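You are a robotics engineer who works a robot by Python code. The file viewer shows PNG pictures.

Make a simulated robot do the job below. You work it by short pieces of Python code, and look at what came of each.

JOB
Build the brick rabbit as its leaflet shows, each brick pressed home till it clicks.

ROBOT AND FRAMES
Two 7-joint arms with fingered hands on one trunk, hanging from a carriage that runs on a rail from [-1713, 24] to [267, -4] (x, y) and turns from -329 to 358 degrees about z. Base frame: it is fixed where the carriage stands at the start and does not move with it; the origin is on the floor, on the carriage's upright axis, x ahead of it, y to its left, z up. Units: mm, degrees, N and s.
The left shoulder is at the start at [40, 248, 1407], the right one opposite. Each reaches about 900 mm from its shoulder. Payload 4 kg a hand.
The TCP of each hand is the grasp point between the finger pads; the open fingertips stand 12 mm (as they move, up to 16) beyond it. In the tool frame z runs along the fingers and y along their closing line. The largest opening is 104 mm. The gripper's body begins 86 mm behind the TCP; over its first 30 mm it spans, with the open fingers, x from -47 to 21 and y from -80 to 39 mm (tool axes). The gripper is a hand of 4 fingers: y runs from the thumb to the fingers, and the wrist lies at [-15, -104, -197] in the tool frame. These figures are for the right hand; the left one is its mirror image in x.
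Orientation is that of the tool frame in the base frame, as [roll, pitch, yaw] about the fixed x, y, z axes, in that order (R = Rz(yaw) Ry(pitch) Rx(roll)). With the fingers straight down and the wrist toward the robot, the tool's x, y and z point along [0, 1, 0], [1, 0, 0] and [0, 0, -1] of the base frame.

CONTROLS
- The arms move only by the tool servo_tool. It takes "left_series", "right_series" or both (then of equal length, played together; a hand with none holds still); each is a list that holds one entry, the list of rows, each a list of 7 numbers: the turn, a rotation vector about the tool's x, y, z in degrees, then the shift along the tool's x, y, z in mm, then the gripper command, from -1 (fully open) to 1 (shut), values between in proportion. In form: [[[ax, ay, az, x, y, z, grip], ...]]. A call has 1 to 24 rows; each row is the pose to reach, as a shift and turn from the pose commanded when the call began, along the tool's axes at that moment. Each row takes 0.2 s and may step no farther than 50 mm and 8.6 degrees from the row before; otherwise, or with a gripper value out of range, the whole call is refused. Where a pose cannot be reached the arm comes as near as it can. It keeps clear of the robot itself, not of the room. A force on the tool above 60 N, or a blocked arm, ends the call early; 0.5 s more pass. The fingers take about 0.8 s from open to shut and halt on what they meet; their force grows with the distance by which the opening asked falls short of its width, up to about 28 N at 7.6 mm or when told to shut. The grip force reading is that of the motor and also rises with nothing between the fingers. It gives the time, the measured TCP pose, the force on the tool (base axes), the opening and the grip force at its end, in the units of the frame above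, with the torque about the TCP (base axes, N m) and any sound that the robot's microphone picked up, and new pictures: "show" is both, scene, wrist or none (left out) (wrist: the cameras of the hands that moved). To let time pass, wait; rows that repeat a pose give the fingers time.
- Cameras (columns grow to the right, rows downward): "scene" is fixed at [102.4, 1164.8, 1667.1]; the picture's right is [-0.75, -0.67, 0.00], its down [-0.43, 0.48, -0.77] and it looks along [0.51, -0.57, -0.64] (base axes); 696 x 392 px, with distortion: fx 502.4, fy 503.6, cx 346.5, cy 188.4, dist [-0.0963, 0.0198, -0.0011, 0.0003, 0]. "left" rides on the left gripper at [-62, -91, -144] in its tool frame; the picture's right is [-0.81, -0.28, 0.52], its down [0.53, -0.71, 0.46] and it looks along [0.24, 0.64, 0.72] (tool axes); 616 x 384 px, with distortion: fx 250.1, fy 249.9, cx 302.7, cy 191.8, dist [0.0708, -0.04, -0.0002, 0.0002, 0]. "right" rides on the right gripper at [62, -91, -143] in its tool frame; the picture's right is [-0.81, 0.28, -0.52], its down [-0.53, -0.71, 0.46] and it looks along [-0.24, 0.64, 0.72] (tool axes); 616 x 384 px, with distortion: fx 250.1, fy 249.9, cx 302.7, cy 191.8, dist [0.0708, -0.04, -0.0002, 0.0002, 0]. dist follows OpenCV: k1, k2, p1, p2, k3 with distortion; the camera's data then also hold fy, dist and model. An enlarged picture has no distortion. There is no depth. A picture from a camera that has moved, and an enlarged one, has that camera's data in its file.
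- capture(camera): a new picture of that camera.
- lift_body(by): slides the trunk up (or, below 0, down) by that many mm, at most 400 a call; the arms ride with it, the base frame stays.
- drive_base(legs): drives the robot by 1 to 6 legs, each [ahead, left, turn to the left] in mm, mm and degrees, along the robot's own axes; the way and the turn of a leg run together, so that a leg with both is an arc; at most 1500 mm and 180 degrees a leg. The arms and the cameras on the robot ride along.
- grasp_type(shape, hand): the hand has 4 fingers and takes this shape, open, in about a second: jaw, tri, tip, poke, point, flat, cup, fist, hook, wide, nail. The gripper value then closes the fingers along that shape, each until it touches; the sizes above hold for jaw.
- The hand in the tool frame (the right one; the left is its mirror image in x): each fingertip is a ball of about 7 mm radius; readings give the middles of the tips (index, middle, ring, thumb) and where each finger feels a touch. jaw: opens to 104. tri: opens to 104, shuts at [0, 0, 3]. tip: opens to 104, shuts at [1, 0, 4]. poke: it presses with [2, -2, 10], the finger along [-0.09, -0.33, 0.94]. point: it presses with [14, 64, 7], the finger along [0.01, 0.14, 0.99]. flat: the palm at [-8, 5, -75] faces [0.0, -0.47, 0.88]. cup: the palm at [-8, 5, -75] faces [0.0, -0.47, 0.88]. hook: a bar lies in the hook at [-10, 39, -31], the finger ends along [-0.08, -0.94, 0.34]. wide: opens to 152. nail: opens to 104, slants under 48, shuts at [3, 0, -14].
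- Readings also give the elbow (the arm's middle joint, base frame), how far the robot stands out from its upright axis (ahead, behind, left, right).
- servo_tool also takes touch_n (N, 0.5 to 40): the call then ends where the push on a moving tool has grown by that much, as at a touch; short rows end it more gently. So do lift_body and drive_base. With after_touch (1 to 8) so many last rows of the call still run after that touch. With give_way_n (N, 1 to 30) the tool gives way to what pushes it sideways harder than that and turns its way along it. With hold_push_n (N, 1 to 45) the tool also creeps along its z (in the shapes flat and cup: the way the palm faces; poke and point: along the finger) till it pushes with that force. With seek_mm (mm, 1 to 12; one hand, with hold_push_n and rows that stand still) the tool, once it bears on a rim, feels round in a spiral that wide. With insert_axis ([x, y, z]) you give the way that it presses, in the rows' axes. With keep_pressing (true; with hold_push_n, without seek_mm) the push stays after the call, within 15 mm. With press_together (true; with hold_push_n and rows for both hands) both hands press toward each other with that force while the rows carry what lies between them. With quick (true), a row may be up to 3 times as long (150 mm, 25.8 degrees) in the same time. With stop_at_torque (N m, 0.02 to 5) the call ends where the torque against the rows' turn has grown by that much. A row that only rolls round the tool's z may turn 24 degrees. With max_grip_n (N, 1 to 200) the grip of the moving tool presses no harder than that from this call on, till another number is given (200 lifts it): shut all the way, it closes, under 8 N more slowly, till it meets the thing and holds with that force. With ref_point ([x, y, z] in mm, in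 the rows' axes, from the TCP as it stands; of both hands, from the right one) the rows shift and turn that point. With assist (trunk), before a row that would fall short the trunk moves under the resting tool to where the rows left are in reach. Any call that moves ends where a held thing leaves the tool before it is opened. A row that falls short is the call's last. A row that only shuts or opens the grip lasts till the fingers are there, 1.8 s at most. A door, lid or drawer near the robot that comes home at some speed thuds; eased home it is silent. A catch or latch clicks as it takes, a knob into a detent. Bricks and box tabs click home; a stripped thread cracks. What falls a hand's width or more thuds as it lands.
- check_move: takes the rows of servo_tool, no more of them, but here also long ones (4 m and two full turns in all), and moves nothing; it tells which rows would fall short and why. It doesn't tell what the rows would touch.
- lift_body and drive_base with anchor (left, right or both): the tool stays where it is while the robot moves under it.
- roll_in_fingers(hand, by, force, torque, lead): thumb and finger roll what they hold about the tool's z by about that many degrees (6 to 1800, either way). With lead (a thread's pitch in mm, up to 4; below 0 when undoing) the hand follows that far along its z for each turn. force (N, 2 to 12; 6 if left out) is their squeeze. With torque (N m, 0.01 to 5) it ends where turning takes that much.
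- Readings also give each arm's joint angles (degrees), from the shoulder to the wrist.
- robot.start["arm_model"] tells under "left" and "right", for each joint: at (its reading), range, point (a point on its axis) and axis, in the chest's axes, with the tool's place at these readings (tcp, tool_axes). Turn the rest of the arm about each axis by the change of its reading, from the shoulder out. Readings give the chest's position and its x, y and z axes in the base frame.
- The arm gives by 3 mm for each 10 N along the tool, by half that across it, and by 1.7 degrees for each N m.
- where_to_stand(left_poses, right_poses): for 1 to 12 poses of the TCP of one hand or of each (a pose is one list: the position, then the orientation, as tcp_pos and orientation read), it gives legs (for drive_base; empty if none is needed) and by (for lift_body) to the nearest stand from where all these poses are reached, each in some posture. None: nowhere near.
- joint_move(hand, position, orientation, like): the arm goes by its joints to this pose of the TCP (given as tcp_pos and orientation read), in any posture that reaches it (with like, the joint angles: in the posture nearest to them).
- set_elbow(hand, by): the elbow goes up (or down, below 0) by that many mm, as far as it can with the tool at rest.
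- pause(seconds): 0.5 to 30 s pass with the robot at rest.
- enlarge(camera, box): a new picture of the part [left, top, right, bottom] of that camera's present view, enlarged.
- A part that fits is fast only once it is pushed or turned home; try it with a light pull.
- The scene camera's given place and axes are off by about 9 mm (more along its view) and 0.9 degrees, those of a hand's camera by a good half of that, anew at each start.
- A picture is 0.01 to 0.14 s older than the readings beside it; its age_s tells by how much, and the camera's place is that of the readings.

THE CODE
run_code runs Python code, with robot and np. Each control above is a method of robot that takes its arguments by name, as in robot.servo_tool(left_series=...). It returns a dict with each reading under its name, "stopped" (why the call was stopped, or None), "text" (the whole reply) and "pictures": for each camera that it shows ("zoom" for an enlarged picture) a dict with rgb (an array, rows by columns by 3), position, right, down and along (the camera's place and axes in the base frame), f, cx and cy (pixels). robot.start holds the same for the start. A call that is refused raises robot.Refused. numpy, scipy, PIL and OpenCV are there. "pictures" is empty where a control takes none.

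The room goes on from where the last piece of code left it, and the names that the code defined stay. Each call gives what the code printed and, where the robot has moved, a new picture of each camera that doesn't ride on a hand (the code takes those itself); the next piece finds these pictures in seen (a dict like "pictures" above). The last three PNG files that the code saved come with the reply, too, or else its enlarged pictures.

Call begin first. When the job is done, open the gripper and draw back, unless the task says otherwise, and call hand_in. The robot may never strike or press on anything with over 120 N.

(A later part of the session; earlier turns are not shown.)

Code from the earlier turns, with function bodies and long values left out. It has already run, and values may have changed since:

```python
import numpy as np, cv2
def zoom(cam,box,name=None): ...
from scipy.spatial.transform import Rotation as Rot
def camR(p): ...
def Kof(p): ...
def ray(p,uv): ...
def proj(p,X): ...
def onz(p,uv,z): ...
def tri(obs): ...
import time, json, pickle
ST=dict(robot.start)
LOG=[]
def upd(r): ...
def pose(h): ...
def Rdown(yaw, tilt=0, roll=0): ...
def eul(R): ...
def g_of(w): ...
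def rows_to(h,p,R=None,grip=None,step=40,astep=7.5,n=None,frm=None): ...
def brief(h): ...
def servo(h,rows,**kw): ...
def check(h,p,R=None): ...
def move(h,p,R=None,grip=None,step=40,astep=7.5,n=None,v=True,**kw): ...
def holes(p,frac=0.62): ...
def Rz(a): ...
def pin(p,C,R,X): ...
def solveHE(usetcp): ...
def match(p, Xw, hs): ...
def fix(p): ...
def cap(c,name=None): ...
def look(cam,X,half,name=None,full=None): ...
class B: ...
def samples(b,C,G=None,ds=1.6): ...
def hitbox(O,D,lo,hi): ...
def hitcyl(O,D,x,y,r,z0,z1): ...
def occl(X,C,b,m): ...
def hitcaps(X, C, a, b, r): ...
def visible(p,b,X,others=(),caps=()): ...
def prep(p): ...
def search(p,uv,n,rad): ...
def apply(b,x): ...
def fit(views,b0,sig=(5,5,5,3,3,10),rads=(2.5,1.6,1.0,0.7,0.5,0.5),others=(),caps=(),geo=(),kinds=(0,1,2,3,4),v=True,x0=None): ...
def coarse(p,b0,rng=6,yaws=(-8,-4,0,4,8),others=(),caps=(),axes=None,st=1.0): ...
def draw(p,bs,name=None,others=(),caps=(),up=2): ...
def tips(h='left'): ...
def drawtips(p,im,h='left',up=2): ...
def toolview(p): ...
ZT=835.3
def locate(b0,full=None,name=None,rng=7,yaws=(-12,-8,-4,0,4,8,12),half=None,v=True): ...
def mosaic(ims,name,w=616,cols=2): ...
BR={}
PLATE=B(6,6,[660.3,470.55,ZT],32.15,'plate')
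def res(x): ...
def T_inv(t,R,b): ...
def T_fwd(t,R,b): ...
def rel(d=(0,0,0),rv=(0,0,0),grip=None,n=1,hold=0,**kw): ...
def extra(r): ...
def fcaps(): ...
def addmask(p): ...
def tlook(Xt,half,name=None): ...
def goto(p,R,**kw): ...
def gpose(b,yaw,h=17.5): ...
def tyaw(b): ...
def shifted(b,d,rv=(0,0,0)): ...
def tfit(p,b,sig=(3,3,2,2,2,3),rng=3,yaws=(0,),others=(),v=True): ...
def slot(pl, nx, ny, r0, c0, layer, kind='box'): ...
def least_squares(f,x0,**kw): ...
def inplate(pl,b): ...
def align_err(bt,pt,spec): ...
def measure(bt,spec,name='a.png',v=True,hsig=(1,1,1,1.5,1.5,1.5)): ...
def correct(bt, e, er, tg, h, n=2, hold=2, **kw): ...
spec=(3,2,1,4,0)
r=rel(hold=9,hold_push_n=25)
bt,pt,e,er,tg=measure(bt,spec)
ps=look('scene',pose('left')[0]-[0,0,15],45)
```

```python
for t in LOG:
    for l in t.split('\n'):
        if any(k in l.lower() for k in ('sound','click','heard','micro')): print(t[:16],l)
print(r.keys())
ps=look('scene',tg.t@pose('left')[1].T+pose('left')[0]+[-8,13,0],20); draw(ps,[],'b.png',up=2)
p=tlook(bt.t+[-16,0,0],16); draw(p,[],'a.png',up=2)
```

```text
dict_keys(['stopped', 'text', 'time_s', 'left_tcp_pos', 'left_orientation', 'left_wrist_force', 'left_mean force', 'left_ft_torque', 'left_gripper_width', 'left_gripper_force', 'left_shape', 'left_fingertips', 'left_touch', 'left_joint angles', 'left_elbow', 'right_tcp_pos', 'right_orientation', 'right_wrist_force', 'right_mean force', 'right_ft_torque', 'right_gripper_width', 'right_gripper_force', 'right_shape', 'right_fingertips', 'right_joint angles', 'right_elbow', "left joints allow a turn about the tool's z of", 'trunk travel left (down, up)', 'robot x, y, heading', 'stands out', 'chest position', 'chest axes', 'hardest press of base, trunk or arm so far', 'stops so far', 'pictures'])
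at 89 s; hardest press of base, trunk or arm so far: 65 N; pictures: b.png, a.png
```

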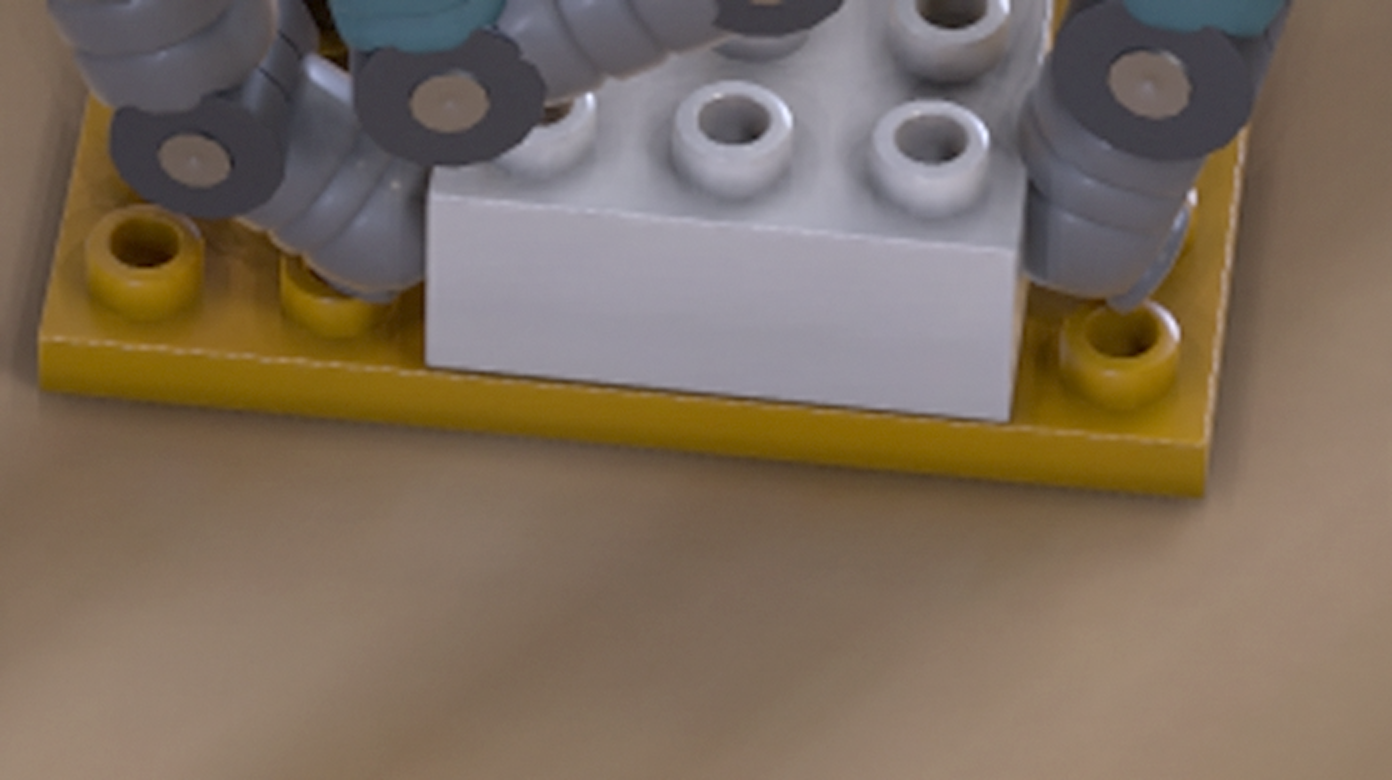

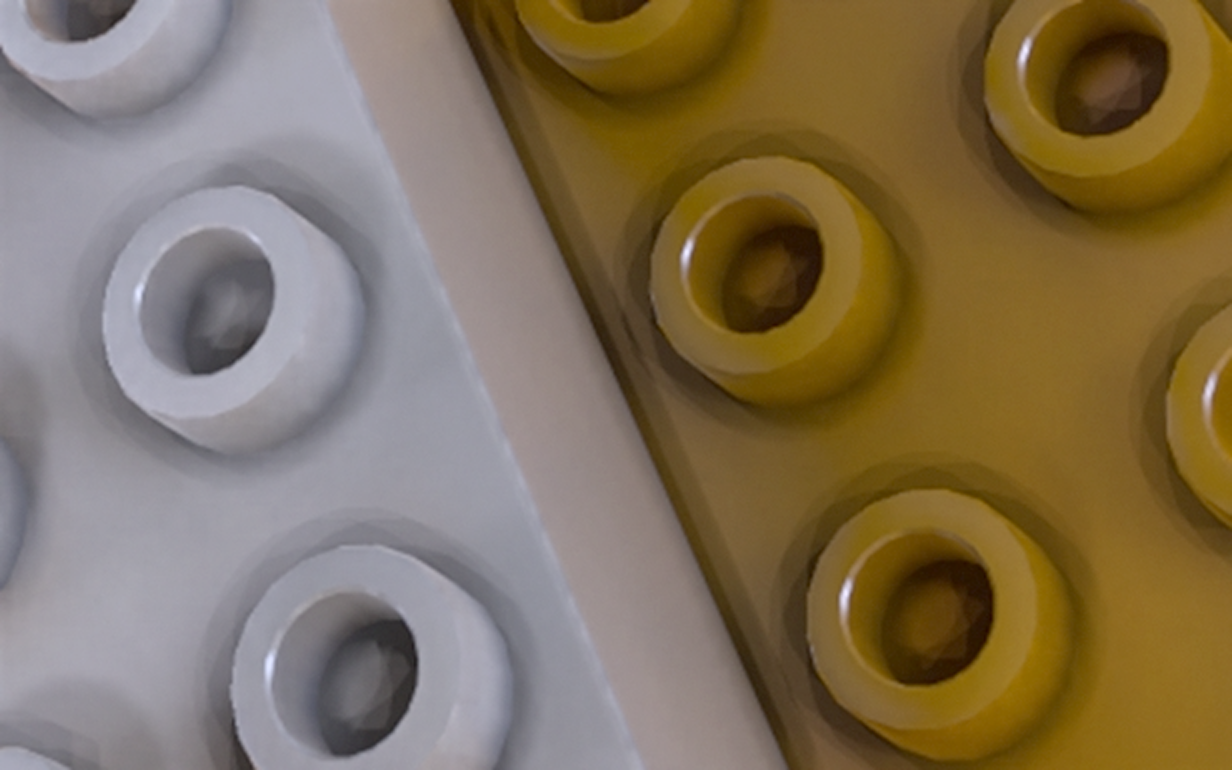

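```python
r=rel(hold=2); print(brief('left'),extra(r))
r=rel(hold=5,hold_push_n=2); print(brief('left'),extra(r))
r=rel(grip=g_of(60),hold=3); print(brief('left'),extra(r))
r=rel((0,0,-32),n=4,hold=1); print(brief('left'),extra(r))
r=rel(grip=g_of(6),hold=2); print(brief('left'),extra(r),ST['left_fingertips'])
bt=slot(T_inv(*pose('left'),PLATE),*spec); bt.R=bt.R@Rz(90); bt.nx,bt.ny=2,3
bt,pt,e,er,tg=measure(bt,spec,hsig=(3,3,2,1,1,1))
ps=look('scene',pose('left')[0]-[0,0,25],45); draw(ps,[],'b.png',up=1)
```

```text
left t=89.3 p=[640.3, 495.3, 857.2] o=[179.7, 0.6, 122.6] F=[-7.6, -2.7, 26.2] T=[-0.19, 0.26, 0.07] w=36.1 gf=26.5 stop=None left_mean force: [-7.84, -2.12, 26.08] | left_touch: [[-9.6, 23.4, 6.8], [8.5, 20.0, 3.8], -, [1.2, -29.2, 5.2]]
left t=90.9 p=[635.5, 495.6, 857.8] o=[179.8, 0.4, 122.6] F=[-0.3, 0.2, 2.5] T=[0.03, -0.02, 0.0] w=35.6 gf=25.7 stop=None left_mean force: [-0.36, 0.09, 5.0] | left_touch: [[-8.8, 22.4, 3.9], [8.5, 21.7, 4.3], -, [0.2, -26.0, 2.4]]
left t=92.5 p=[636.4, 492.7, 855.4] o=[179.9, 0.4, 122.7] F=[0.9, -0.5, 0.3] T=[-0.01, 0.02, 0.0] w=61.3 gf=0.1 stop=None left_mean force: [-0.2, -0.13, 1.76]
left t=93.9 p=[634.3, 494.1, 887.3] o=[179.9, 0.3, 122.7] F=[-0.1, 0.2, 0.2] T=[0.01, 0.02, 0.03] w=60.8 gf=0.0 stop=None 
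left t=95.9 p=[634.4, 493.8, 887.1] o=[179.9, 0.4, 122.7] F=[0.4, 0.1, 0.8] T=[0.0, -0.01, 0.01] w=5.7 gf=0.1 stop=None left_mean force: [-0.15, -0.29, -0.06] [[-8.3, 10.2, 4.4], [9.0, 10.3, 3.9], [25.0, -7.1, -55.2], [0.3, -10.6, 2.7]]
B(2x3 t=[-1.49  0.02 47.26] rpy=[179.56   0.64  -0.07]) n=222 med=0.037 inl=0.87 sd [0.11 0.14 0.39 0.25 0.27 0.16] {}
B(6x6 t=[-33.45   7.92  52.87] rpy=[-179.65   -0.15   89.76]) n=882 med=0.046 inl=0.88 sd [0.04 0.09 0.19 0.14 0.18 0.06] {}
ERR [0.21 0.03 0.4 ] [ 0.29 -0.59 -0.16]
at 96 s; hardest press of base, trunk or arm so far: 65 N; pictures: scene, a.png, b.png
```

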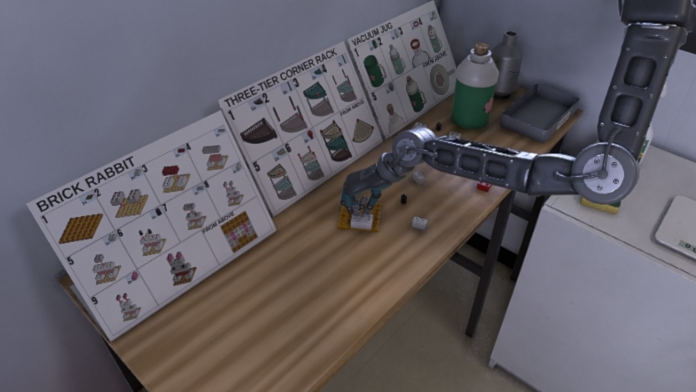

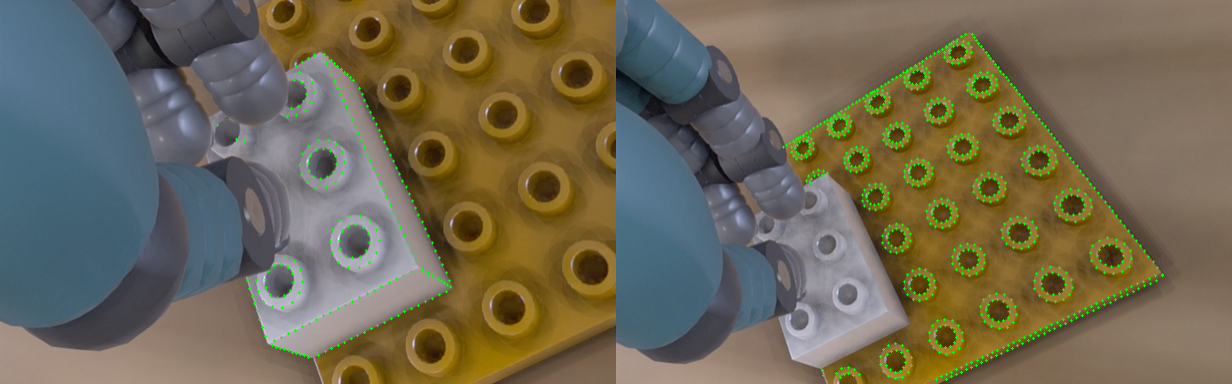

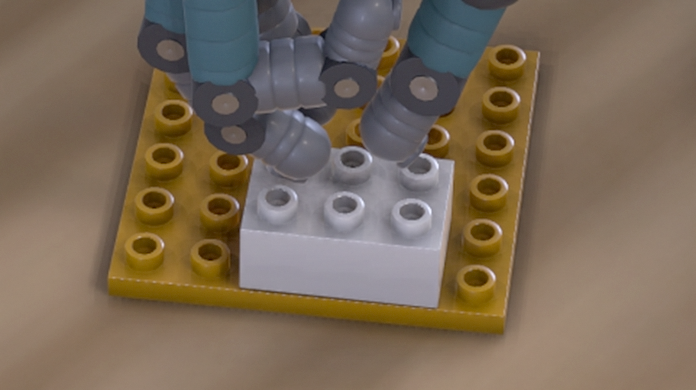

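```python
r=rel(grip=1,hold=2); print(brief('left'),extra(r),ST['left_fingertips'])
d=bt.t-[0,0,19+4.2+14]
r=rel(d,n=2,hold=1)
r=rel((0,0,9),n=6,touch_n=3); print(brief('left'),extra(r))
for f in (12,20,28):
    r=rel(hold=7,hold_push_n=f); print(f,brief('left'),extra(r),ST['left_fingertips'])
    if 'click' in r['text'].lower(): break
ps=look('scene',pose('left')[0]-[0,0,25],45); draw(ps,[],'b.png',up=1)
```

```text
left t=97.0 p=[634.4, 493.9, 887.1] o=[179.9, 0.4, 122.7] F=[0.7, -0.8, 0.5] T=[0.0, -0.02, -0.01] w=0.0 gf=26.3 stop=None left_mean force: [0.35, 0.04, 0.03] [[-8.4, 0.8, 2.2], [10.3, -5.9, -2.3], [24.8, -7.0, -61.5], [0.2, 12.1, -4.0]]
left t=99.8 p=[637.8, 493.6, 875.1] o=[179.9, 0.4, 122.7] F=[-0.2, 0.2, 1.4] T=[0.0, -0.01, 0.0] w=0.0 gf=25.9 stop=stopped in row 6 (left hand): the force on the tool changed by as much as was asked; the commanded pose now lies on the row's line, as far along as the tool got stopped in row 6 (left hand): the force on the tool changed by as much as was asked; the commanded pose now lies on the row's line, as far along as the tool got
12 left t=102.0 p=[639.2, 496.0, 872.8] o=[179.4, 0.5, 122.7] F=[-0.4, 2.4, 11.9] T=[-0.08, 0.01, 0.01] w=0.0 gf=25.7 stop=None left_mean force: [0.44, 0.45, 10.0] | left_touch: [[-5.2, -4.2, 5.6], -, -, -] [[-6.8, -6.0, -1.4], [11.2, -9.4, -4.4], [25.0, -4.1, -65.2], [0.0, 17.2, -7.5]]
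20 left t=103.8 p=[644.2, 495.6, 869.2] o=[179.4, 0.8, 122.7] F=[-0.3, -1.0, 20.8] T=[-0.2, 0.05, 0.03] w=0.0 gf=25.7 stop=None left_mean force: [0.86, -0.68, 17.9] | left_touch: [[-7.1, -6.6, 2.0], -, -, -] | heard: click [[-4.7, -8.4, -2.1], [11.2, -9.4, -4.4], [25.0, -4.1, -65.2], [1.8, 16.7, -6.7]]
at 104 s; hardest press of base, trunk or arm so far: 65 N; pictures: scene, b.png
```

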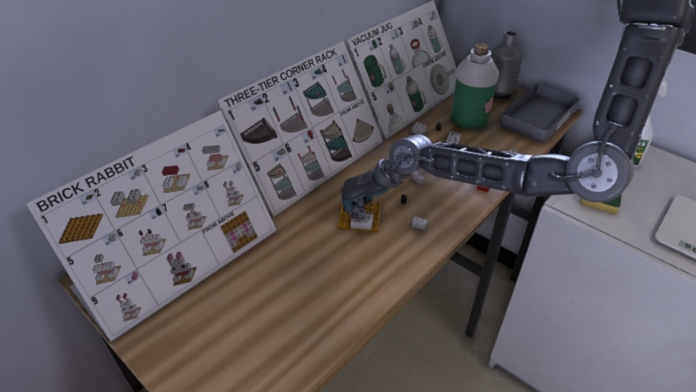

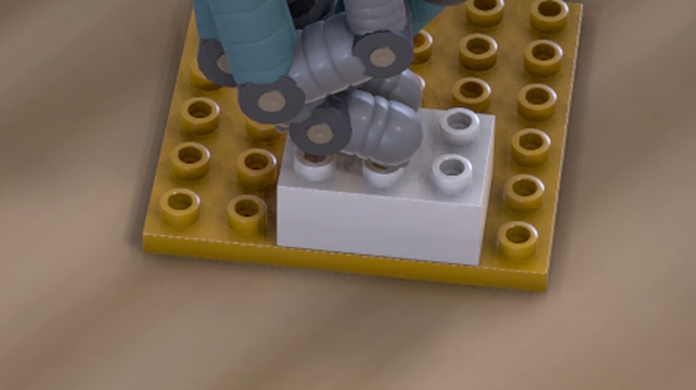

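```python
r=rel(hold=4,hold_push_n=2); r=rel((0,0,-50),n=5); print(brief('left'),extra(r))
r=rel(grip=g_of(66),hold=2); print(ST['left_fingertips'])
PLACED=[slot(B(6,6,[0,0,0],0,'plate'),*spec)]
def update_plate(name=None,v=True):
    global PLATE
    pt=T_inv(*pose('left'),PLATE); oth=[inplate(pt,o) for o in PLACED]
    q=tlook(pt.t+[0,0,-10],66); pt=tfit(q,pt,sig=(3,3,1.5,.3,.3,1.5),rng=4,others=oth,v=v)
    P=T_fwd(*pose('left'),pt); PLATE=B(6,6,[*P.t[:2],ZT],float(eul(P.R)[2]),'plate'); print('PLATE',P)
    oth=[inplate(pt,o) for o in PLACED]
    if name: draw(q,[pt]+oth,name,caps=fcaps(),up=1)
    return pt,q
goto(PLATE.t+Rz(32)@[-10,55,110],Rdown(32))
pt,q=update_plate('a.png')
oth=[inplate(pt,o) for o in PLACED]; b1=fit([q],oth[0],sig=(2,2,2,1,1,1),rads=(.8,.6,.4),caps=fcaps()); print(align_err(b1,pt,spec)[:2])
b=BR['w23a']; t,R=gpose(b,25.5)
print(check('left',t+[0,0,45],R)); t,R=gpose(b,-64.5); print(check('left',t+[0,0,45],R))
```

```text
left t=106.8 p=[636.1, 492.1, 920.7] o=[179.9, 0.4, 122.7] F=[0.0, -0.3, 0.2] T=[0.02, -0.02, 0.01] w=0.0 gf=25.7 stop=None 
[[-8.8, 39.5, 4.4], [9.4, 40.2, 4.2], [25.1, -7.1, -55.8], [0.4, -41.3, 2.8]]
left t=109.5 p=[622.0, 513.4, 944.7] o=[179.9, -0.1, 122.2] F=[0.1, 0.2, -0.2] T=[0.02, 0.04, 0.03] w=67.5 gf=0.2 stop=None err [-0.7  1.5 -0.6]
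B(6x6 t=[-58.6   11.65 109.37] rpy=[179.92  -0.15  89.4 ]) n=1022 med=0.046 inl=0.85 sd [0.04 0.08 0.21 0.16 0.18 0.05] {}
PLATE B(6x6 t=[663.14 470.29 835.25] rpy=[ 0.02  0.05 32.8 ])
B(3x2 t=[-26.73   3.43 104.  ] rpy=[-179.84    0.09   89.48]) n=309 med=0.044 inl=0.92 sd [0.1  0.2  0.54 0.35 0.34 0.21] {}
(array([ 0.1 , -0.05,  0.39]), array([ 0.24, -0.24, -0.08]))
every row is in reach
left fingertips at the last pose, as now bent (base frame): [[749.0, 198.0, 894.0], [742.0, 214.0, 894.0], [692.0, 209.0, 955.0], [672.0, 172.0, 896.0]]
every row is in reach
left fingertips at the last pose, as now bent (base frame): [[718.0, 149.0, 895.0], [735.0, 157.0, 894.0], [729.0, 206.0, 954.0], [692.0, 226.0, 896.0]]
at 109 s; hardest press of base, trunk or arm so far: 65 N; pictures: scene, a.png
```

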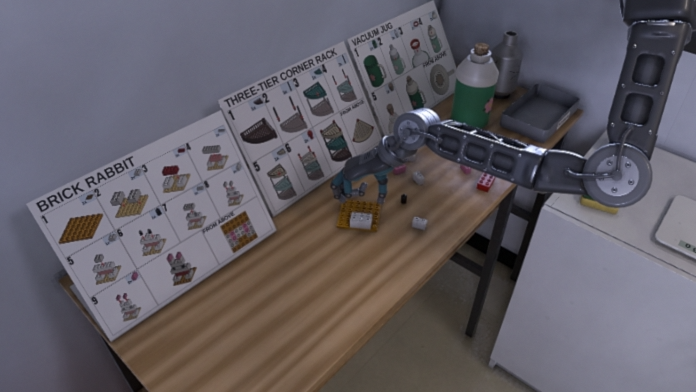

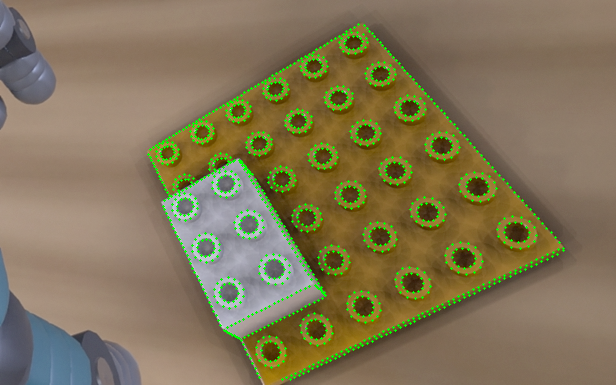

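```python
def approach(b,yaw,open_w,h=19.3,zsafe=None,name='a.png',off=(0,0),tol=0.7,hover=30):
    t,R=gpose(b,yaw,h); p0,R0=pose('left')
    zs=zsafe or max(p0[2],950)
    if p0[2]<zs-5: goto([p0[0],p0[1],zs],R0,v=False)
    goto([t[0],t[1],zs],R,grip=g_of(open_w),v=False); goto(t+[0,0,hover],R); print(ST['left_elbow'],ST['left_joint angles'])
    bt=T_inv(*pose('left'),b); half=max(30,max(b.nx,b.ny)*7+18); ims=[]
    p=tlook(bt.t-[0,0,10],half); bt=tfit(p,bt,sig=(3,3,1,.3,.3,3 if b.kind!='round' else .1),rng=4.2); ims.append(draw(p,[bt],caps=fcaps(),up=1))
    for it in range(4):
        d=bt.t-[off[0],off[1],h+(2.5 if it==0 else 0)]; rv=[0,0,tyaw(bt) if b.kind!='round' else 0]
        if it>0 and abs(d[2])<tol and np.hypot(*d[:2])<1.3 and abs(rv[2])<1: break
        r=rel(d,rv,n=4 if it==0 else 1,hold=1,**({'touch_n':4} if it==0 else {})); 
        if r['stopped']: print(brief('left'),extra(r)); raise Exception('touch')
        bt=shifted(bt,d,rv)
        p=tlook(bt.t-[0,0,10],half); bt=tfit(p,bt,sig=(2,2,1.5,.4,.4,1 if b.kind!='round' else .1))
    ims.append(draw(p,[bt],caps=fcaps(),up=1)); mosaic(ims,name); print(brief('left'))
    return bt
def grab(bt,w,force=26,name='b.png',lift=40):
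    half=max(30,max(bt.nx,bt.ny)*7+18)
    r=rel(grip=g_of(w+3),hold=1)
    r=rel(grip=1,hold=2,max_grip_n=force); print(brief('left'),extra(r),ST['left_fingertips'])
    p=tlook(bt.t-[0,0,10],half); bt=tfit(p,bt); i1=draw(p,[bt],caps=fcaps(),up=1)
    r=rel((0,0,-lift),n=4,hold=1); print(brief('left'),extra(r))
    p=tlook(bt.t-[0,0,10],half); bt=tfit(p,bt); i2=draw(p,[bt],caps=fcaps(),up=1)
    mosaic([i1,i2],name); return bt
bt=approach(BR['w23a'],-64.5,64)
```

```text
left t=114.1 p=[710.4, 190.5, 886.1] o=[-179.9, 0.2, 25.5] F=[1.1, -0.5, -0.4] T=[0.01, 0.01, -0.03] w=64.6 gf=0.1 stop=None err [ 0.4 -0.1  1.8]
[357.2, 396.1, 1185.1] [18.4, 30.7, -34.7, 75.8, 67.3, -53.3, -56.7]
B(2x3 t=[ 1.59  0.85 51.81] rpy=[179.89   0.31   0.04]) n=286 med=0.028 inl=0.92 sd [0.1  0.14 0.28 0.19 0.19 0.15] {}
B(2x3 t=[-0.79 -0.46 22.07] rpy=[179.86   0.35   0.05]) n=269 med=0.027 inl=0.91 sd [0.1  0.17 0.28 0.21 0.2  0.15] {}
B(2x3 t=[ 0.41  0.11 19.79] rpy=[179.88   0.36   0.07]) n=249 med=0.026 inl=0.90 sd [0.11 0.19 0.31 0.21 0.21 0.16] {}
left t=116.3 p=[712.1, 189.2, 853.7] o=[-179.9, 0.2, 25.5] F=[-0.5, -0.1, 0.2] T=[-0.01, -0.02, 0.0] w=64.6 gf=0.0 stop=None
at 116 s; hardest press of base, trunk or arm so far: 65 N; pictures: scene, a.png
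```

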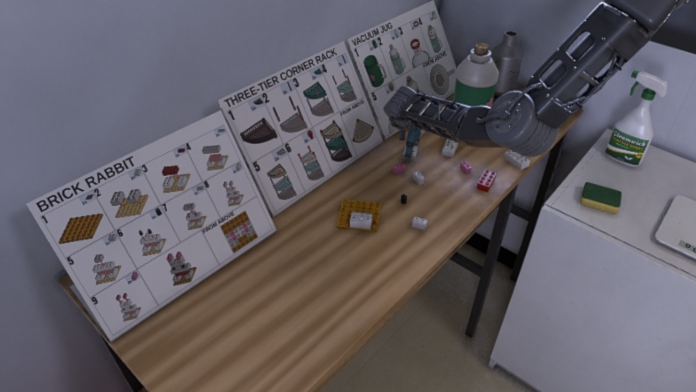

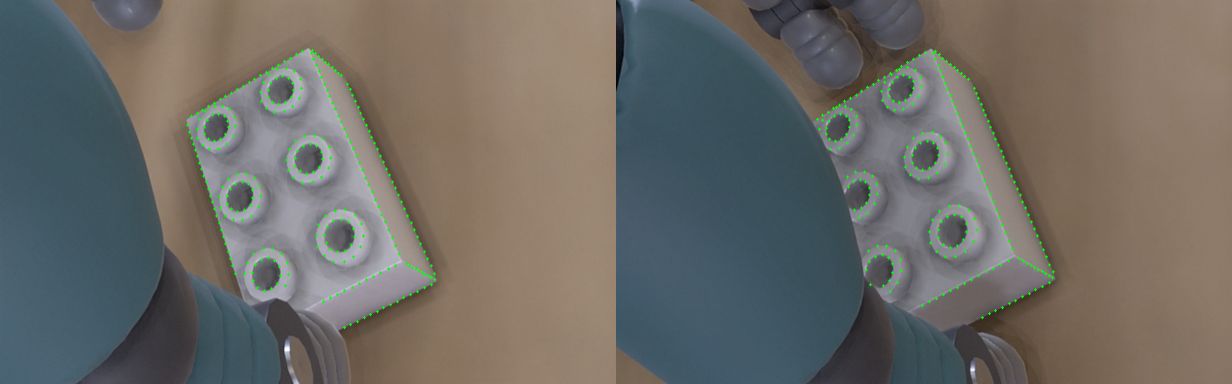

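```python
bt=grab(bt,48)
```

```text
left t=119.0 p=[712.2, 189.3, 853.7] o=[-179.9, 0.1, 25.5] F=[0.4, 0.4, 0.7] T=[-0.02, -0.03, 0.02] w=38.1 gf=25.8 stop=None left_mean force: [0.0, 0.05, 0.04] | left_touch: [[-8.7, 23.8, 4.4], [8.6, 23.6, 4.0], -, [0.1, -23.5, 3.7]] [[-8.7, 29.1, 4.1], [9.1, 28.8, 4.0], [24.5, -6.4, -63.2], [-0.4, -28.6, 3.5]]
B(2x3 t=[ 0.65  1.13 19.34] rpy=[-179.47    0.59   -0.31]) n=189 med=0.027 inl=0.90 sd [0.14 0.27 0.42 0.35 0.26 0.19] {}
left t=120.2 p=[710.0, 190.7, 892.5] o=[-179.9, 0.1, 25.5] F=[-0.1, -0.1, -0.1] T=[0.0, 0.0, 0.0] w=38.1 gf=25.6 stop=None left_touch: [[-9.7, 23.7, 4.3], [9.1, 24.0, 3.6], -, [-0.2, -23.4, 3.2]]
B(2x3 t=[ 0.64  1.15 19.35] rpy=[-179.41    0.48   -0.41]) n=200 med=0.042 inl=0.84 sd [0.15 0.29 0.44 0.37 0.28 0.19] {}
at 120 s; hardest press of base, trunk or arm so far: 65 N; pictures: scene, b.png
```

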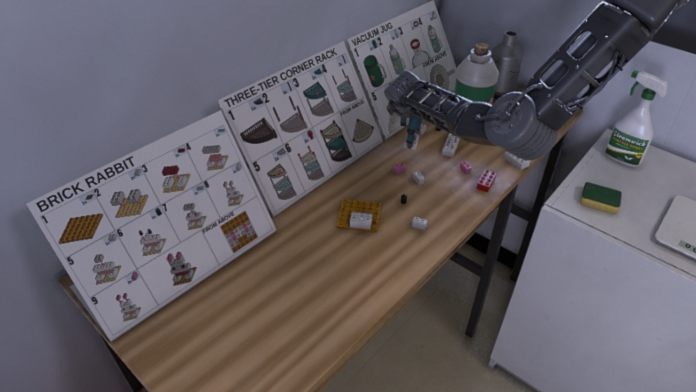

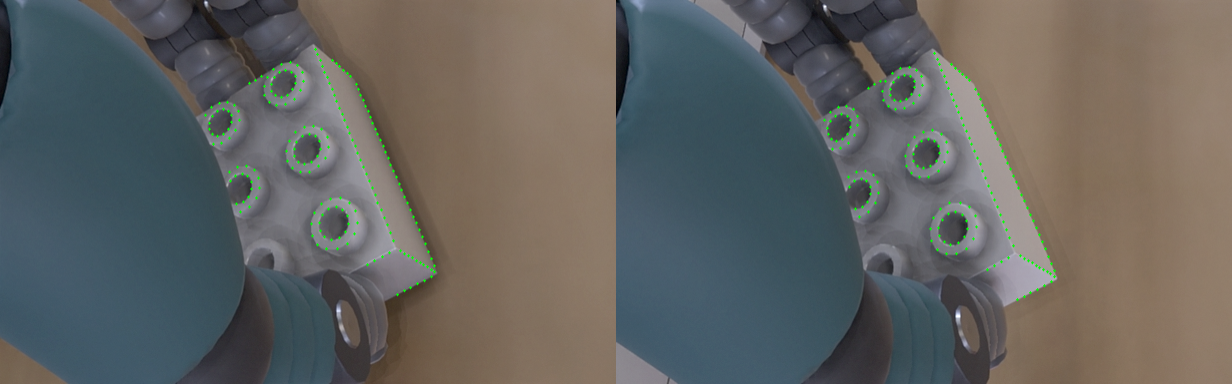

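```python
def pyaw(): return float(eul(PLATE.R)[2])
spec=(3,2,1,0,0); tg=slot(PLATE,*spec)
p0,R0=pose('left'); goto([p0[0]-20,p0[1]+10,935],R0,v=False)
goto([*tg.t[:2],935],Rdown(pyaw()))
bt,pt,e,er,tg=measure(bt,spec,None)
correct(bt,e,er,tg,12,n=5)
bt,pt,e,er,tg=measure(bt,spec)
ps=look('scene',pose('left')[0]-[0,0,15],55); draw(ps,[T_fwd(*pose('left'),bt),T_fwd(*pose('left'),pt)]+[T_fwd(*pose('left'),inplate(pt,o)) for o in PLACED],'b.png',up=1)
```

```text
left t=124.3 p=[671.8, 439.3, 935.6] o=[179.8, 0.0, 122.9] F=[0.4, 0.7, 0.2] T=[0.0, 0.01, 0.02] w=38.1 gf=25.4 stop=None err [-1.9  0.2  0.6]
B(2x3 t=[ 0.54  1.12 19.28] rpy=[-179.41    0.3    -0.21]) n=191 med=0.043 inl=0.84 sd [0.14 0.25 0.38 0.35 0.28 0.2 ] {}
B(6x6 t=[ 30.     7.62 100.45] rpy=[179.96  -0.26  90.18]) n=577 med=0.045 inl=0.92 sd [0.08 0.1  0.27 0.19 0.22 0.08] {}
ERR [ 1.22  2.46 76.13] [0.33 0.34 0.39]
cmd [-2.38 -1.63 64.12] [-0.34 -0.34  0.39] left t=126.0 p=[673.5, 435.8, 869.4] o=[179.5, 0.6, 122.5] F=[-0.7, -0.8, -0.4] T=[-0.01, 0.01, 0.0] w=38.1 gf=26.3 stop=None left_mean force: [-0.01, -0.16, -0.51] | left_touch: [[-9.2, 23.5, 3.9], [8.6, 24.3, 3.5], -, [0.0, -22.8, 2.8]]
B(2x3 t=[ 0.51  1.09 19.22] rpy=[-179.39    0.27   -0.21]) n=189 med=0.031 inl=0.92 sd [0.13 0.25 0.37 0.34 0.27 0.18] {}
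B(6x6 t=[33.74  8.4  34.15] rpy=[-179.48   -0.61   89.78]) n=287 med=0.082 inl=0.79 sd [0.16 0.13 0.4  0.24 0.24 0.11] {}
ERR [ 0.4  -1.06 10.15] [-0.25 -0.01 -0.01]
at 126 s; hardest press of base, trunk or arm so far: 65 N; pictures: scene, a.png, b.png
```

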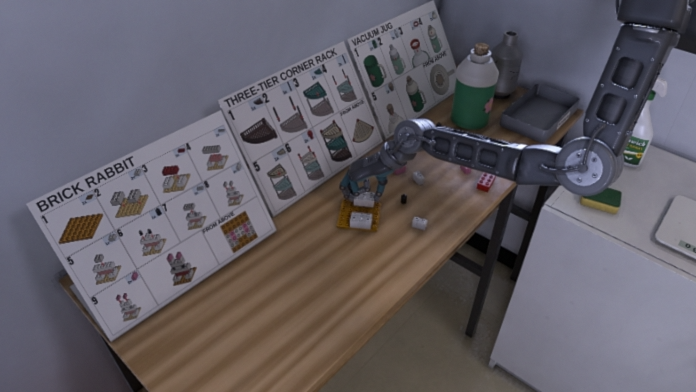

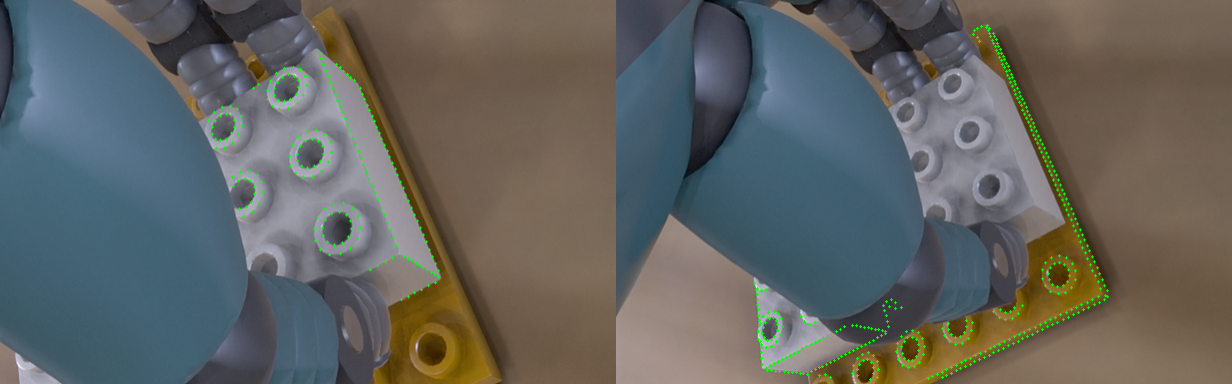

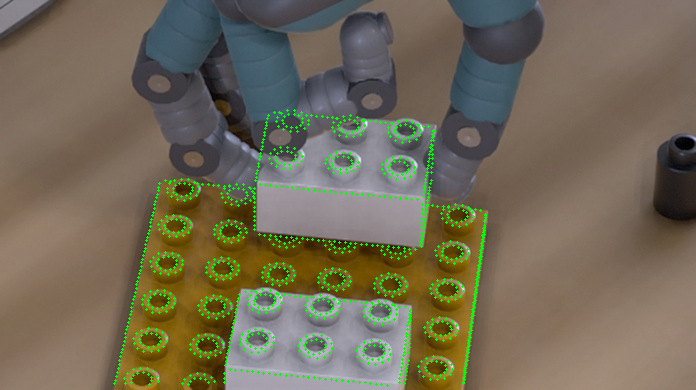

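```python
_samples,_occl=samples,occl
class Grp(B):
    def __init__(s,t,R,parts): B.__init__(s,6,6,t,R,'group'); s.parts=parts
    def copy(s): return Grp(s.t.copy(),s.R.copy(),s.parts)
    def H(s,G=None): return 2*max(p.t[2] for p in s.parts)+5
def samples(b,C,G=None,ds=1.6):
    if b.kind!='group': return _samples(b,C,G,ds)
    Cl=b.R.T@(C-b.t);P=[];T=[];K=[]
    for q in b.parts:
        a,t,k=_samples(q,Cl,G,ds); P.append(a@q.R.T+q.t);T.append(t@q.R.T);K.append(k)
    return np.vstack(P),np.vstack(T),np.concatenate(K)
def occl(X,C,b,m):
    if b.kind!='group': return _occl(X,C,b,m)
    Xl=(X-b.t)@b.R;Cl=b.R.T@(C-b.t);h=np.zeros(len(X),bool)
    for q in b.parts:
        i=np.where(~h)[0]; h[i]=_occl(Xl[i],Cl,q,m)
    return h
def stack(P=None):
    P=P or PLATE; return Grp(P.t.copy(),P.R.copy(),[B(6,6,[0,0,0],0,'plate')]+list(PLACED))
def fcaps():
    f=np.array(ST['left_fingertips']); c=[]
    for i in ((0,1) if ST['left_shape']=='tri' else (0,)):
        c.append((f[i],f[i]+[0,16,-12],8.5)); c.append((f[i]+[0,16,-12],f[i]+[0,22,-42],10))
    c.append((f[3],f[3]+[0,-4,-16],10.5)); c.append((f[3]+[0,-4,-16],f[3]+[-2,-6,-40],11)); c.append((f[3]+[-2,-6,-42],f[3]+[-2,-6,-46],14.5))
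    return c
def measure(bt,spec,name='a.png',v=True,hsig=(1,1,1,1.5,1.5,1.5),half=62):
    pt=T_inv(*pose('left'),stack())
    if bt.kind=='round': hsig=(*hsig[:5],.1)
    p=tlook(bt.t-[0,0,10],max(24,max(bt.nx,bt.ny)*7+18)); bt=tfit(p,bt,sig=hsig,rng=1.8,others=[pt],v=v)
    q=tlook(pt.t+pt.R@[-6,-6,5+spec[4]*12],half); pt=tfit(q,pt,sig=(2,2,1.5,.3,.3,.7),others=[bt],v=v,rng=3.6)
    e,er,tg=align_err(bt,pt,spec); print('ERR',e,er)
    if name: mosaic([draw(p,[bt],others=[pt],caps=fcaps(),up=1),draw(q,[pt],others=[bt],caps=fcaps(),up=1)],name)
    return bt,pt,e,er,tg
def update_plate(name=None,v=True,rng=4):
    global PLATE
    pt=T_inv(*pose('left'),stack())
    q=tlook(pt.t+[0,0,-pt.H()/4-5],66+pt.H()/12); pt=tfit(q,pt,sig=(3,3,1.5,.3,.3,1.5),rng=rng,v=v,yaws=(-2,0,2))
    P=T_fwd(*pose('left'),pt); PLATE=B(6,6,[*P.t[:2],ZT],float(eul(P.R)[2]),'plate'); print('PLATE',P)
    if name: draw(q,[pt],name,caps=fcaps(),up=1)
    return pt,q
def settle(bt,spec,state,h=6.3,tol=0.7,atol=1.3,n=4):
    bt,pt,e,er,tg=state
    for it in range(n):
        correct(bt,e,er,tg,h,n=2 if it==0 else 1,hold=1)
        bt,pt,e,er,tg=measure(bt,spec,v=False)
        if np.hypot(*e[:2])<tol and abs(er[2])<atol: break
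    return bt,pt,e,er,tg
def touchdown(bt,spec,state,f=3):
    bt,pt,e,er,tg=state
    d=tg.t+tg.R@[0,0,-1.5]-bt.t
    r=rel(d,n=7,touch_n=f); print(brief('left'),extra(r)[:90])
    return measure(bt,spec,v=False)
t0=time.time()
st=settle(bt,spec,(bt,pt,e,er,tg)); print(time.time()-t0)
if np.hypot(*st[2][:2])<0.9: st=touchdown(st[0],spec,st)
```

```text
cmd [ 1.01 -0.45  3.84] [ 0.01  0.25 -0.01] left t=126.6 p=[671.2, 436.6, 867.2] o=[179.4, 0.5, 122.5] F=[0.4, 0.2, -0.3] T=[0.02, 0.0, 0.01] w=38.1 gf=26.3 stop=None left_touch: [[-9.7, 25.7, 3.3], [8.8, 24.2, 4.0], -, [0.0, -22.8, 3.2]]
ERR [-0.83  0.38  6.6 ] [-0.29 -0.    0.04]
cmd [-0.47  0.83  0.32] [0.01 0.29 0.05] left t=127.2 p=[673.4, 435.6, 865.1] o=[179.6, -0.1, 122.5] F=[0.5, -0.4, -0.1] T=[0.0, 0.0, 0.01] w=38.1 gf=26.2 stop=None left_touch: [[-9.2, 24.0, 3.9], [8.9, 24.2, 3.9], -, [-0.4, -22.9, 3.0]]
ERR [ 0.76 -0.37  5.49] [0.27 0.14 0.1 ]
cmd [ 0.46 -0.8  -0.82] [-0.14 -0.27  0.09] left t=127.7 p=[670.6, 436.6, 866.0] o=[179.6, 0.0, 122.5] F=[-0.1, 0.0, 0.2] T=[-0.02, -0.03, 0.01] w=38.1 gf=26.0 stop=None left_touch: [[-8.9, 23.6, 4.2], [9.2, 24.1, 4.3], -, [-0.1, -23.0, 3.6]]
ERR [-0.89  0.6   6.42] [0.22 0.13 0.07]
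cmd [-0.53  0.85  0.13] [-0.13 -0.22  0.07] left t=128.2 p=[674.1, 436.6, 865.5] o=[179.3, 0.5, 122.5] F=[-0.4, 0.3, 0.0] T=[0.01, 0.0, 0.01] w=38.1 gf=25.9 stop=None left_touch: [[-8.6, 24.4, 4.1], [9.3, 24.4, 3.3], -, [0.3, -22.5, 3.6]]
ERR [ 0.51 -0.89  6.41] [-0.28 -0.05  0.02]
39.23298668861389
at 128 s; hardest press of base, trunk or arm so far: 65 N; pictures: scene, a.png
```

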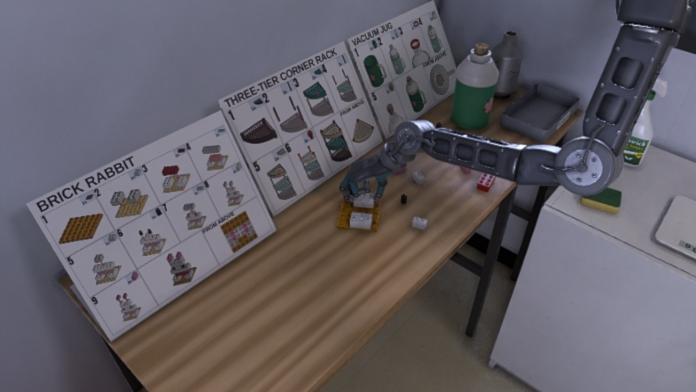

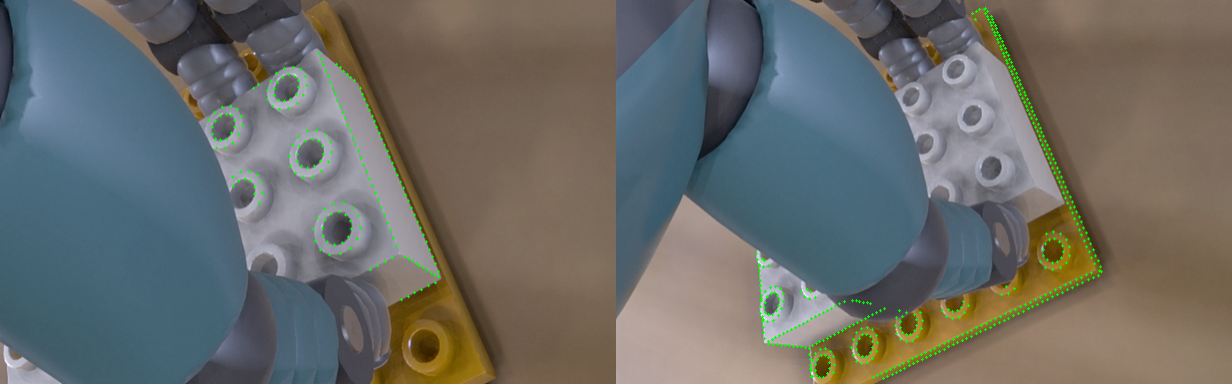

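```python
def soft(x,k=0.6):  # take off the overshoot of small moves
    x=np.array(x,float); return np.sign(x)*np.maximum(abs(x)*0.5,abs(x)-k)
def correct(bt,e,er,tg,h,n=2,hold=2,**kw):
    er=np.where(abs(er)<0.5,0,soft(er,0.3))
    Rd=Rot.from_rotvec(-np.radians(tg.R@er)).as_matrix()
    ee=np.r_[soft(e[:2]),e[2]-h]
    d=bt.t-tg.R@ee-Rd@bt.t
    r=rel(d,-(tg.R@er),n=n,hold=hold,**kw); print('cmd',d,-(tg.R@er),ST['left_wrist_force'],r['stopped']); return r
def touchdown(bt,spec,state,f=3):
    bt,pt,e,er,tg=state
    d=-tg.R@np.r_[e[:2]*0.5,e[2]+1.5]
    r=rel(d,n=7,touch_n=f); print(brief('left')[:170],ST.get('heard') if 'heard' in r else '')
    return measure(bt,spec,v=False)
st=settle(st[0],spec,st,n=3)
if np.hypot(*st[2][:2])<0.9: st=touchdown(st[0],spec,st)
```

```text
cmd [ 0.45 -0.26  0.1 ] [-0. -0. -0.] [0.1, -0.3, 0.0] None
ERR [ 0.14 -0.05  6.43] [-0.27 -0.24 -0.54]
left t=130.7 p=[673.5, 436.9, 862.2] o=[179.4, 0.5, 122.5] F=[-0.5, 0.8, 0.2] T=[-0.01, 0.01, 0.0] w=38.0 gf=25.9 stop=stopped in row 7 (left hand): the force on the tool 
ERR [0.31 0.27 2.9 ] [-0.12 -0.22  0.06]
at 131 s; hardest press of base, trunk or arm so far: 65 N; pictures: scene, a.png
```

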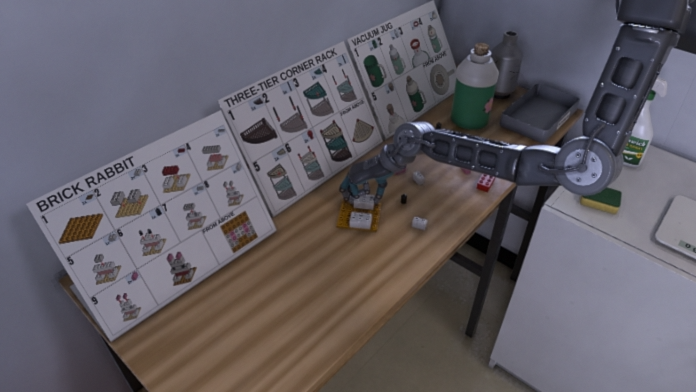

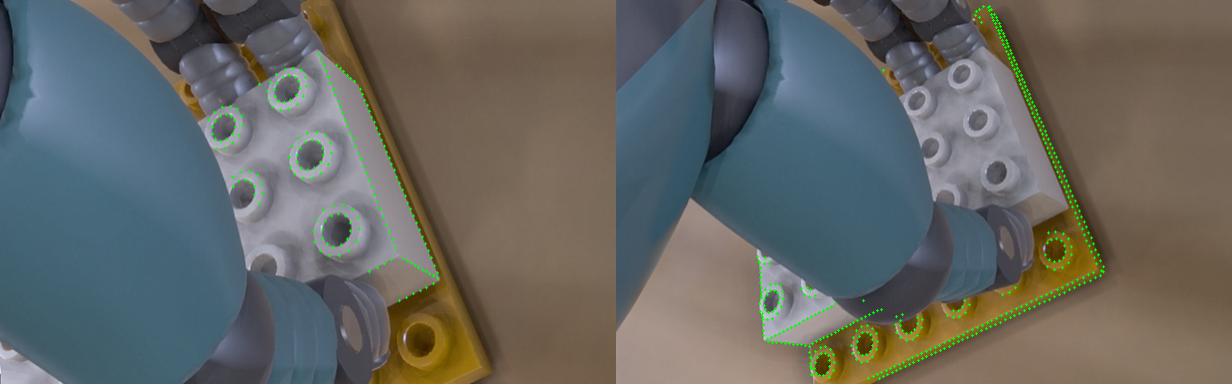

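```python
def ftool(r):
    F=np.array(r.get('left_mean force',r['left_wrist_force'])); return pose('left')[1].T@F
def press(forces,ff=0.12,rows=6,stop=True):
    fprev=max(0,-ftool(ST)[2]) if False else 2.0; lat=np.zeros(2); clicks=0
    for f in forces:
        d=np.array([lat[0],lat[1]-ff*(f-fprev),0])
        r=rel(d,n=3,hold=rows-3,hold_push_n=f); fprev=f
        Ft=pose('left')[1].T@(0.5*np.array(r['left_wrist_force'])+0.5*np.array(r['left_mean force'])); lat=np.clip(Ft[:2]*0.2,-1,1)*(abs(Ft[:2])>0.7)
        print(f,'p',ST['left_tcp_pos'],'Ft',Ft,'T',ST['left_ft_torque'],'w',ST['left_gripper_width'],r.get('left_touch'),'HEARD' if 'heard' in r else '',r.get('heard',''),r['stopped'])
        if 'click' in r['text'].lower():
            clicks+=1
            if stop: break
        if r['stopped']: break
    return clicks,fprev
c,fl=press((8,14,19,24))
st=measure(st[0],spec,v=True,hsig=(2,2,2,1.5,1.5,1.5))
ps=look('scene',pose('left')[0]-[0,0,15],45); draw(ps,[],'b.png',up=1)
```

```text
8 p [673.5, 437.4, 861.8] Ft [-0.05 -1.65 -7.87] T [-0.07, 0.03, 0.01] w 38.0 [[-9.5, 24.2, 3.7], [8.4, 24.1, 2.7], None, [0.0, -24.0, 3.3]]   None
14 p [672.8, 438.2, 859.0] Ft [  0.82  -2.91 -12.15] T [-0.06, 0.05, -0.06] w 38.0 [[-9.2, 22.3, 3.3], [7.1, 23.0, 3.1], None, [-1.0, -23.8, 3.3]]   None
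19 p [672.9, 437.2, 858.1] Ft [  0.41  -2.65 -17.78] T [-0.09, 0.15, 0.02] w 38.8 [[-7.9, 22.7, 3.0], [8.4, 23.0, 3.1], None, [0.3, -24.3, 2.7]] HEARD click None
B(2x3 t=[ 1.09  0.34 18.15] rpy=[-179.32    0.54    0.03]) n=186 med=0.046 inl=0.90 sd [0.22 0.47 0.65 0.51 0.3  0.22] {}
B(6x6 t=[32.72  7.7  22.1 ] rpy=[-179.23   -0.98   90.2 ]) n=403 med=0.084 inl=0.72 sd [0.13 0.08 0.25 0.21 0.22 0.09] {}
ERR [ 0.68  0.4  -0.75] [-0.23 -0.3   0.18]
at 135 s; hardest press of base, trunk or arm so far: 65 N; pictures: scene, a.png, b.png
```

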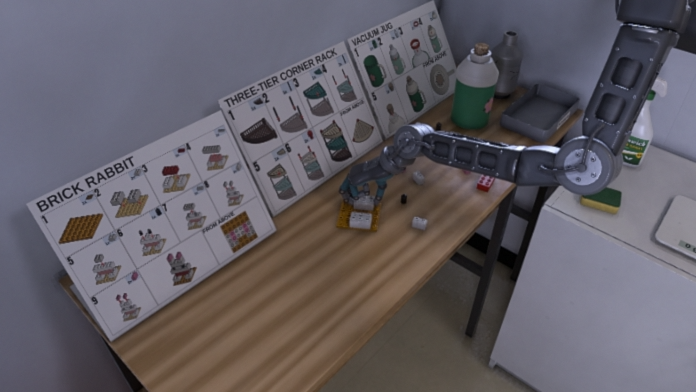

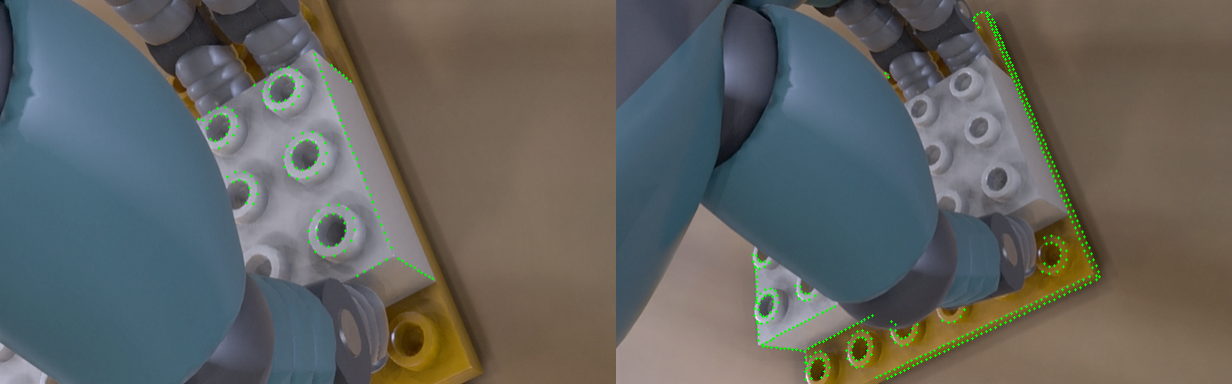

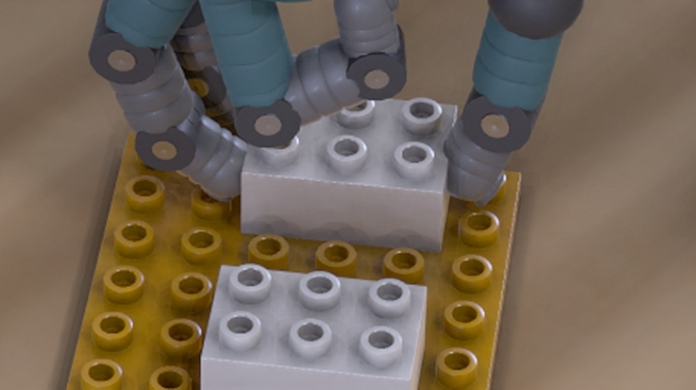

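```python
def release(fl,w,up=45,ff=0.12):
    r=rel((0,ff*(fl-2),0),n=3,hold=2,hold_push_n=1.5); print(brief('left')[:150],r.get('heard',''))
    r=rel(grip=g_of(w),hold=2); print(brief('left')[:150],r.get('heard',''),r.get('left_touch'))
    r=rel((0,0,-up),n=6,hold=0); print(brief('left')[:150],r.get('heard',''))
def survey(name='c.png',z=None):
    h=stack().H()/2+20
    goto(PLATE.t+Rz(pyaw())@[-10,55,max(105,h+55)],Rdown(pyaw()),v=False)
    return update_plate(name)
release(fl,60)
PLACED.append(slot(B(6,6,[0,0,0],0,'plate'),*spec))
pt,q=survey()
bt=approach(BR['red'],11,52,h=18.3)
```

```text
left t=136.2 p=[672.4, 436.7, 858.3] o=[179.4, 0.5, 122.5] F=[0.8, -0.1, 1.3] T=[0.0, 0.04, -0.02] w=38.3 gf=26.1 stop=None 
left t=137.8 p=[671.5, 436.5, 858.0] o=[179.3, 0.5, 122.5] F=[-0.2, 0.4, -0.3] T=[0.01, 0.0, 0.0] w=59.8 gf=0.0 stop=None  None
left t=139.4 p=[669.7, 437.1, 903.1] o=[179.3, 0.5, 122.5] F=[-0.2, -0.7, 0.1] T=[-0.04, -0.02, 0.01] w=59.8 gf=0.1 stop=None 
B(6x6 t=[-53.25   6.53 105.74] rpy=[-179.79   -0.27   90.25]) n=1440 med=0.077 inl=0.76 sd [0.03 0.06 0.15 0.1  0.13 0.05] {}
PLATE B(6x6 t=[661.48 469.34 835.67] rpy=[ 0.11  0.17 32.25])
left t=144.6 p=[488.2, 156.0, 883.3] o=[179.8, 0.4, 100.8] F=[0.7, -0.1, -0.4] T=[0.03, -0.02, 0.0] w=51.4 gf=0.0 stop=None err [-0.8 -3.7 -0.3]
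[75.2, 301.2, 1172.4] [-35.9, 12.1, -22.4, 117.1, -31.0, -51.5, 48.5]
B(4x2 t=[ 4.28  2.15 48.82] rpy=[-179.73    0.5    -0.31]) n=282 med=0.068 inl=0.84 sd [0.12 0.19 0.37 0.22 0.22 0.2 ] {}
B(4x2 t=[-2.42 -0.93 20.5 ] rpy=[-179.78    0.53   -0.31]) n=284 med=0.063 inl=0.84 sd [0.1  0.2  0.34 0.25 0.24 0.2 ] {}
B(4x2 t=[ 0.03  1.07 18.38] rpy=[-179.78    0.57    0.16]) n=268 med=0.062 inl=0.82 sd [0.11 0.23 0.37 0.27 0.24 0.21] {}
left t=146.8 p=[488.2, 159.4, 852.6] o=[179.8, 0.2, 101.2] F=[-0.6, 0.3, 0.3] T=[0.02, -0.03, 0.02] w=51.4 gf=0.1 stop=None
at 147 s; hardest press of base, trunk or arm so far: 65 N; pictures: scene, c.png, a.png
```

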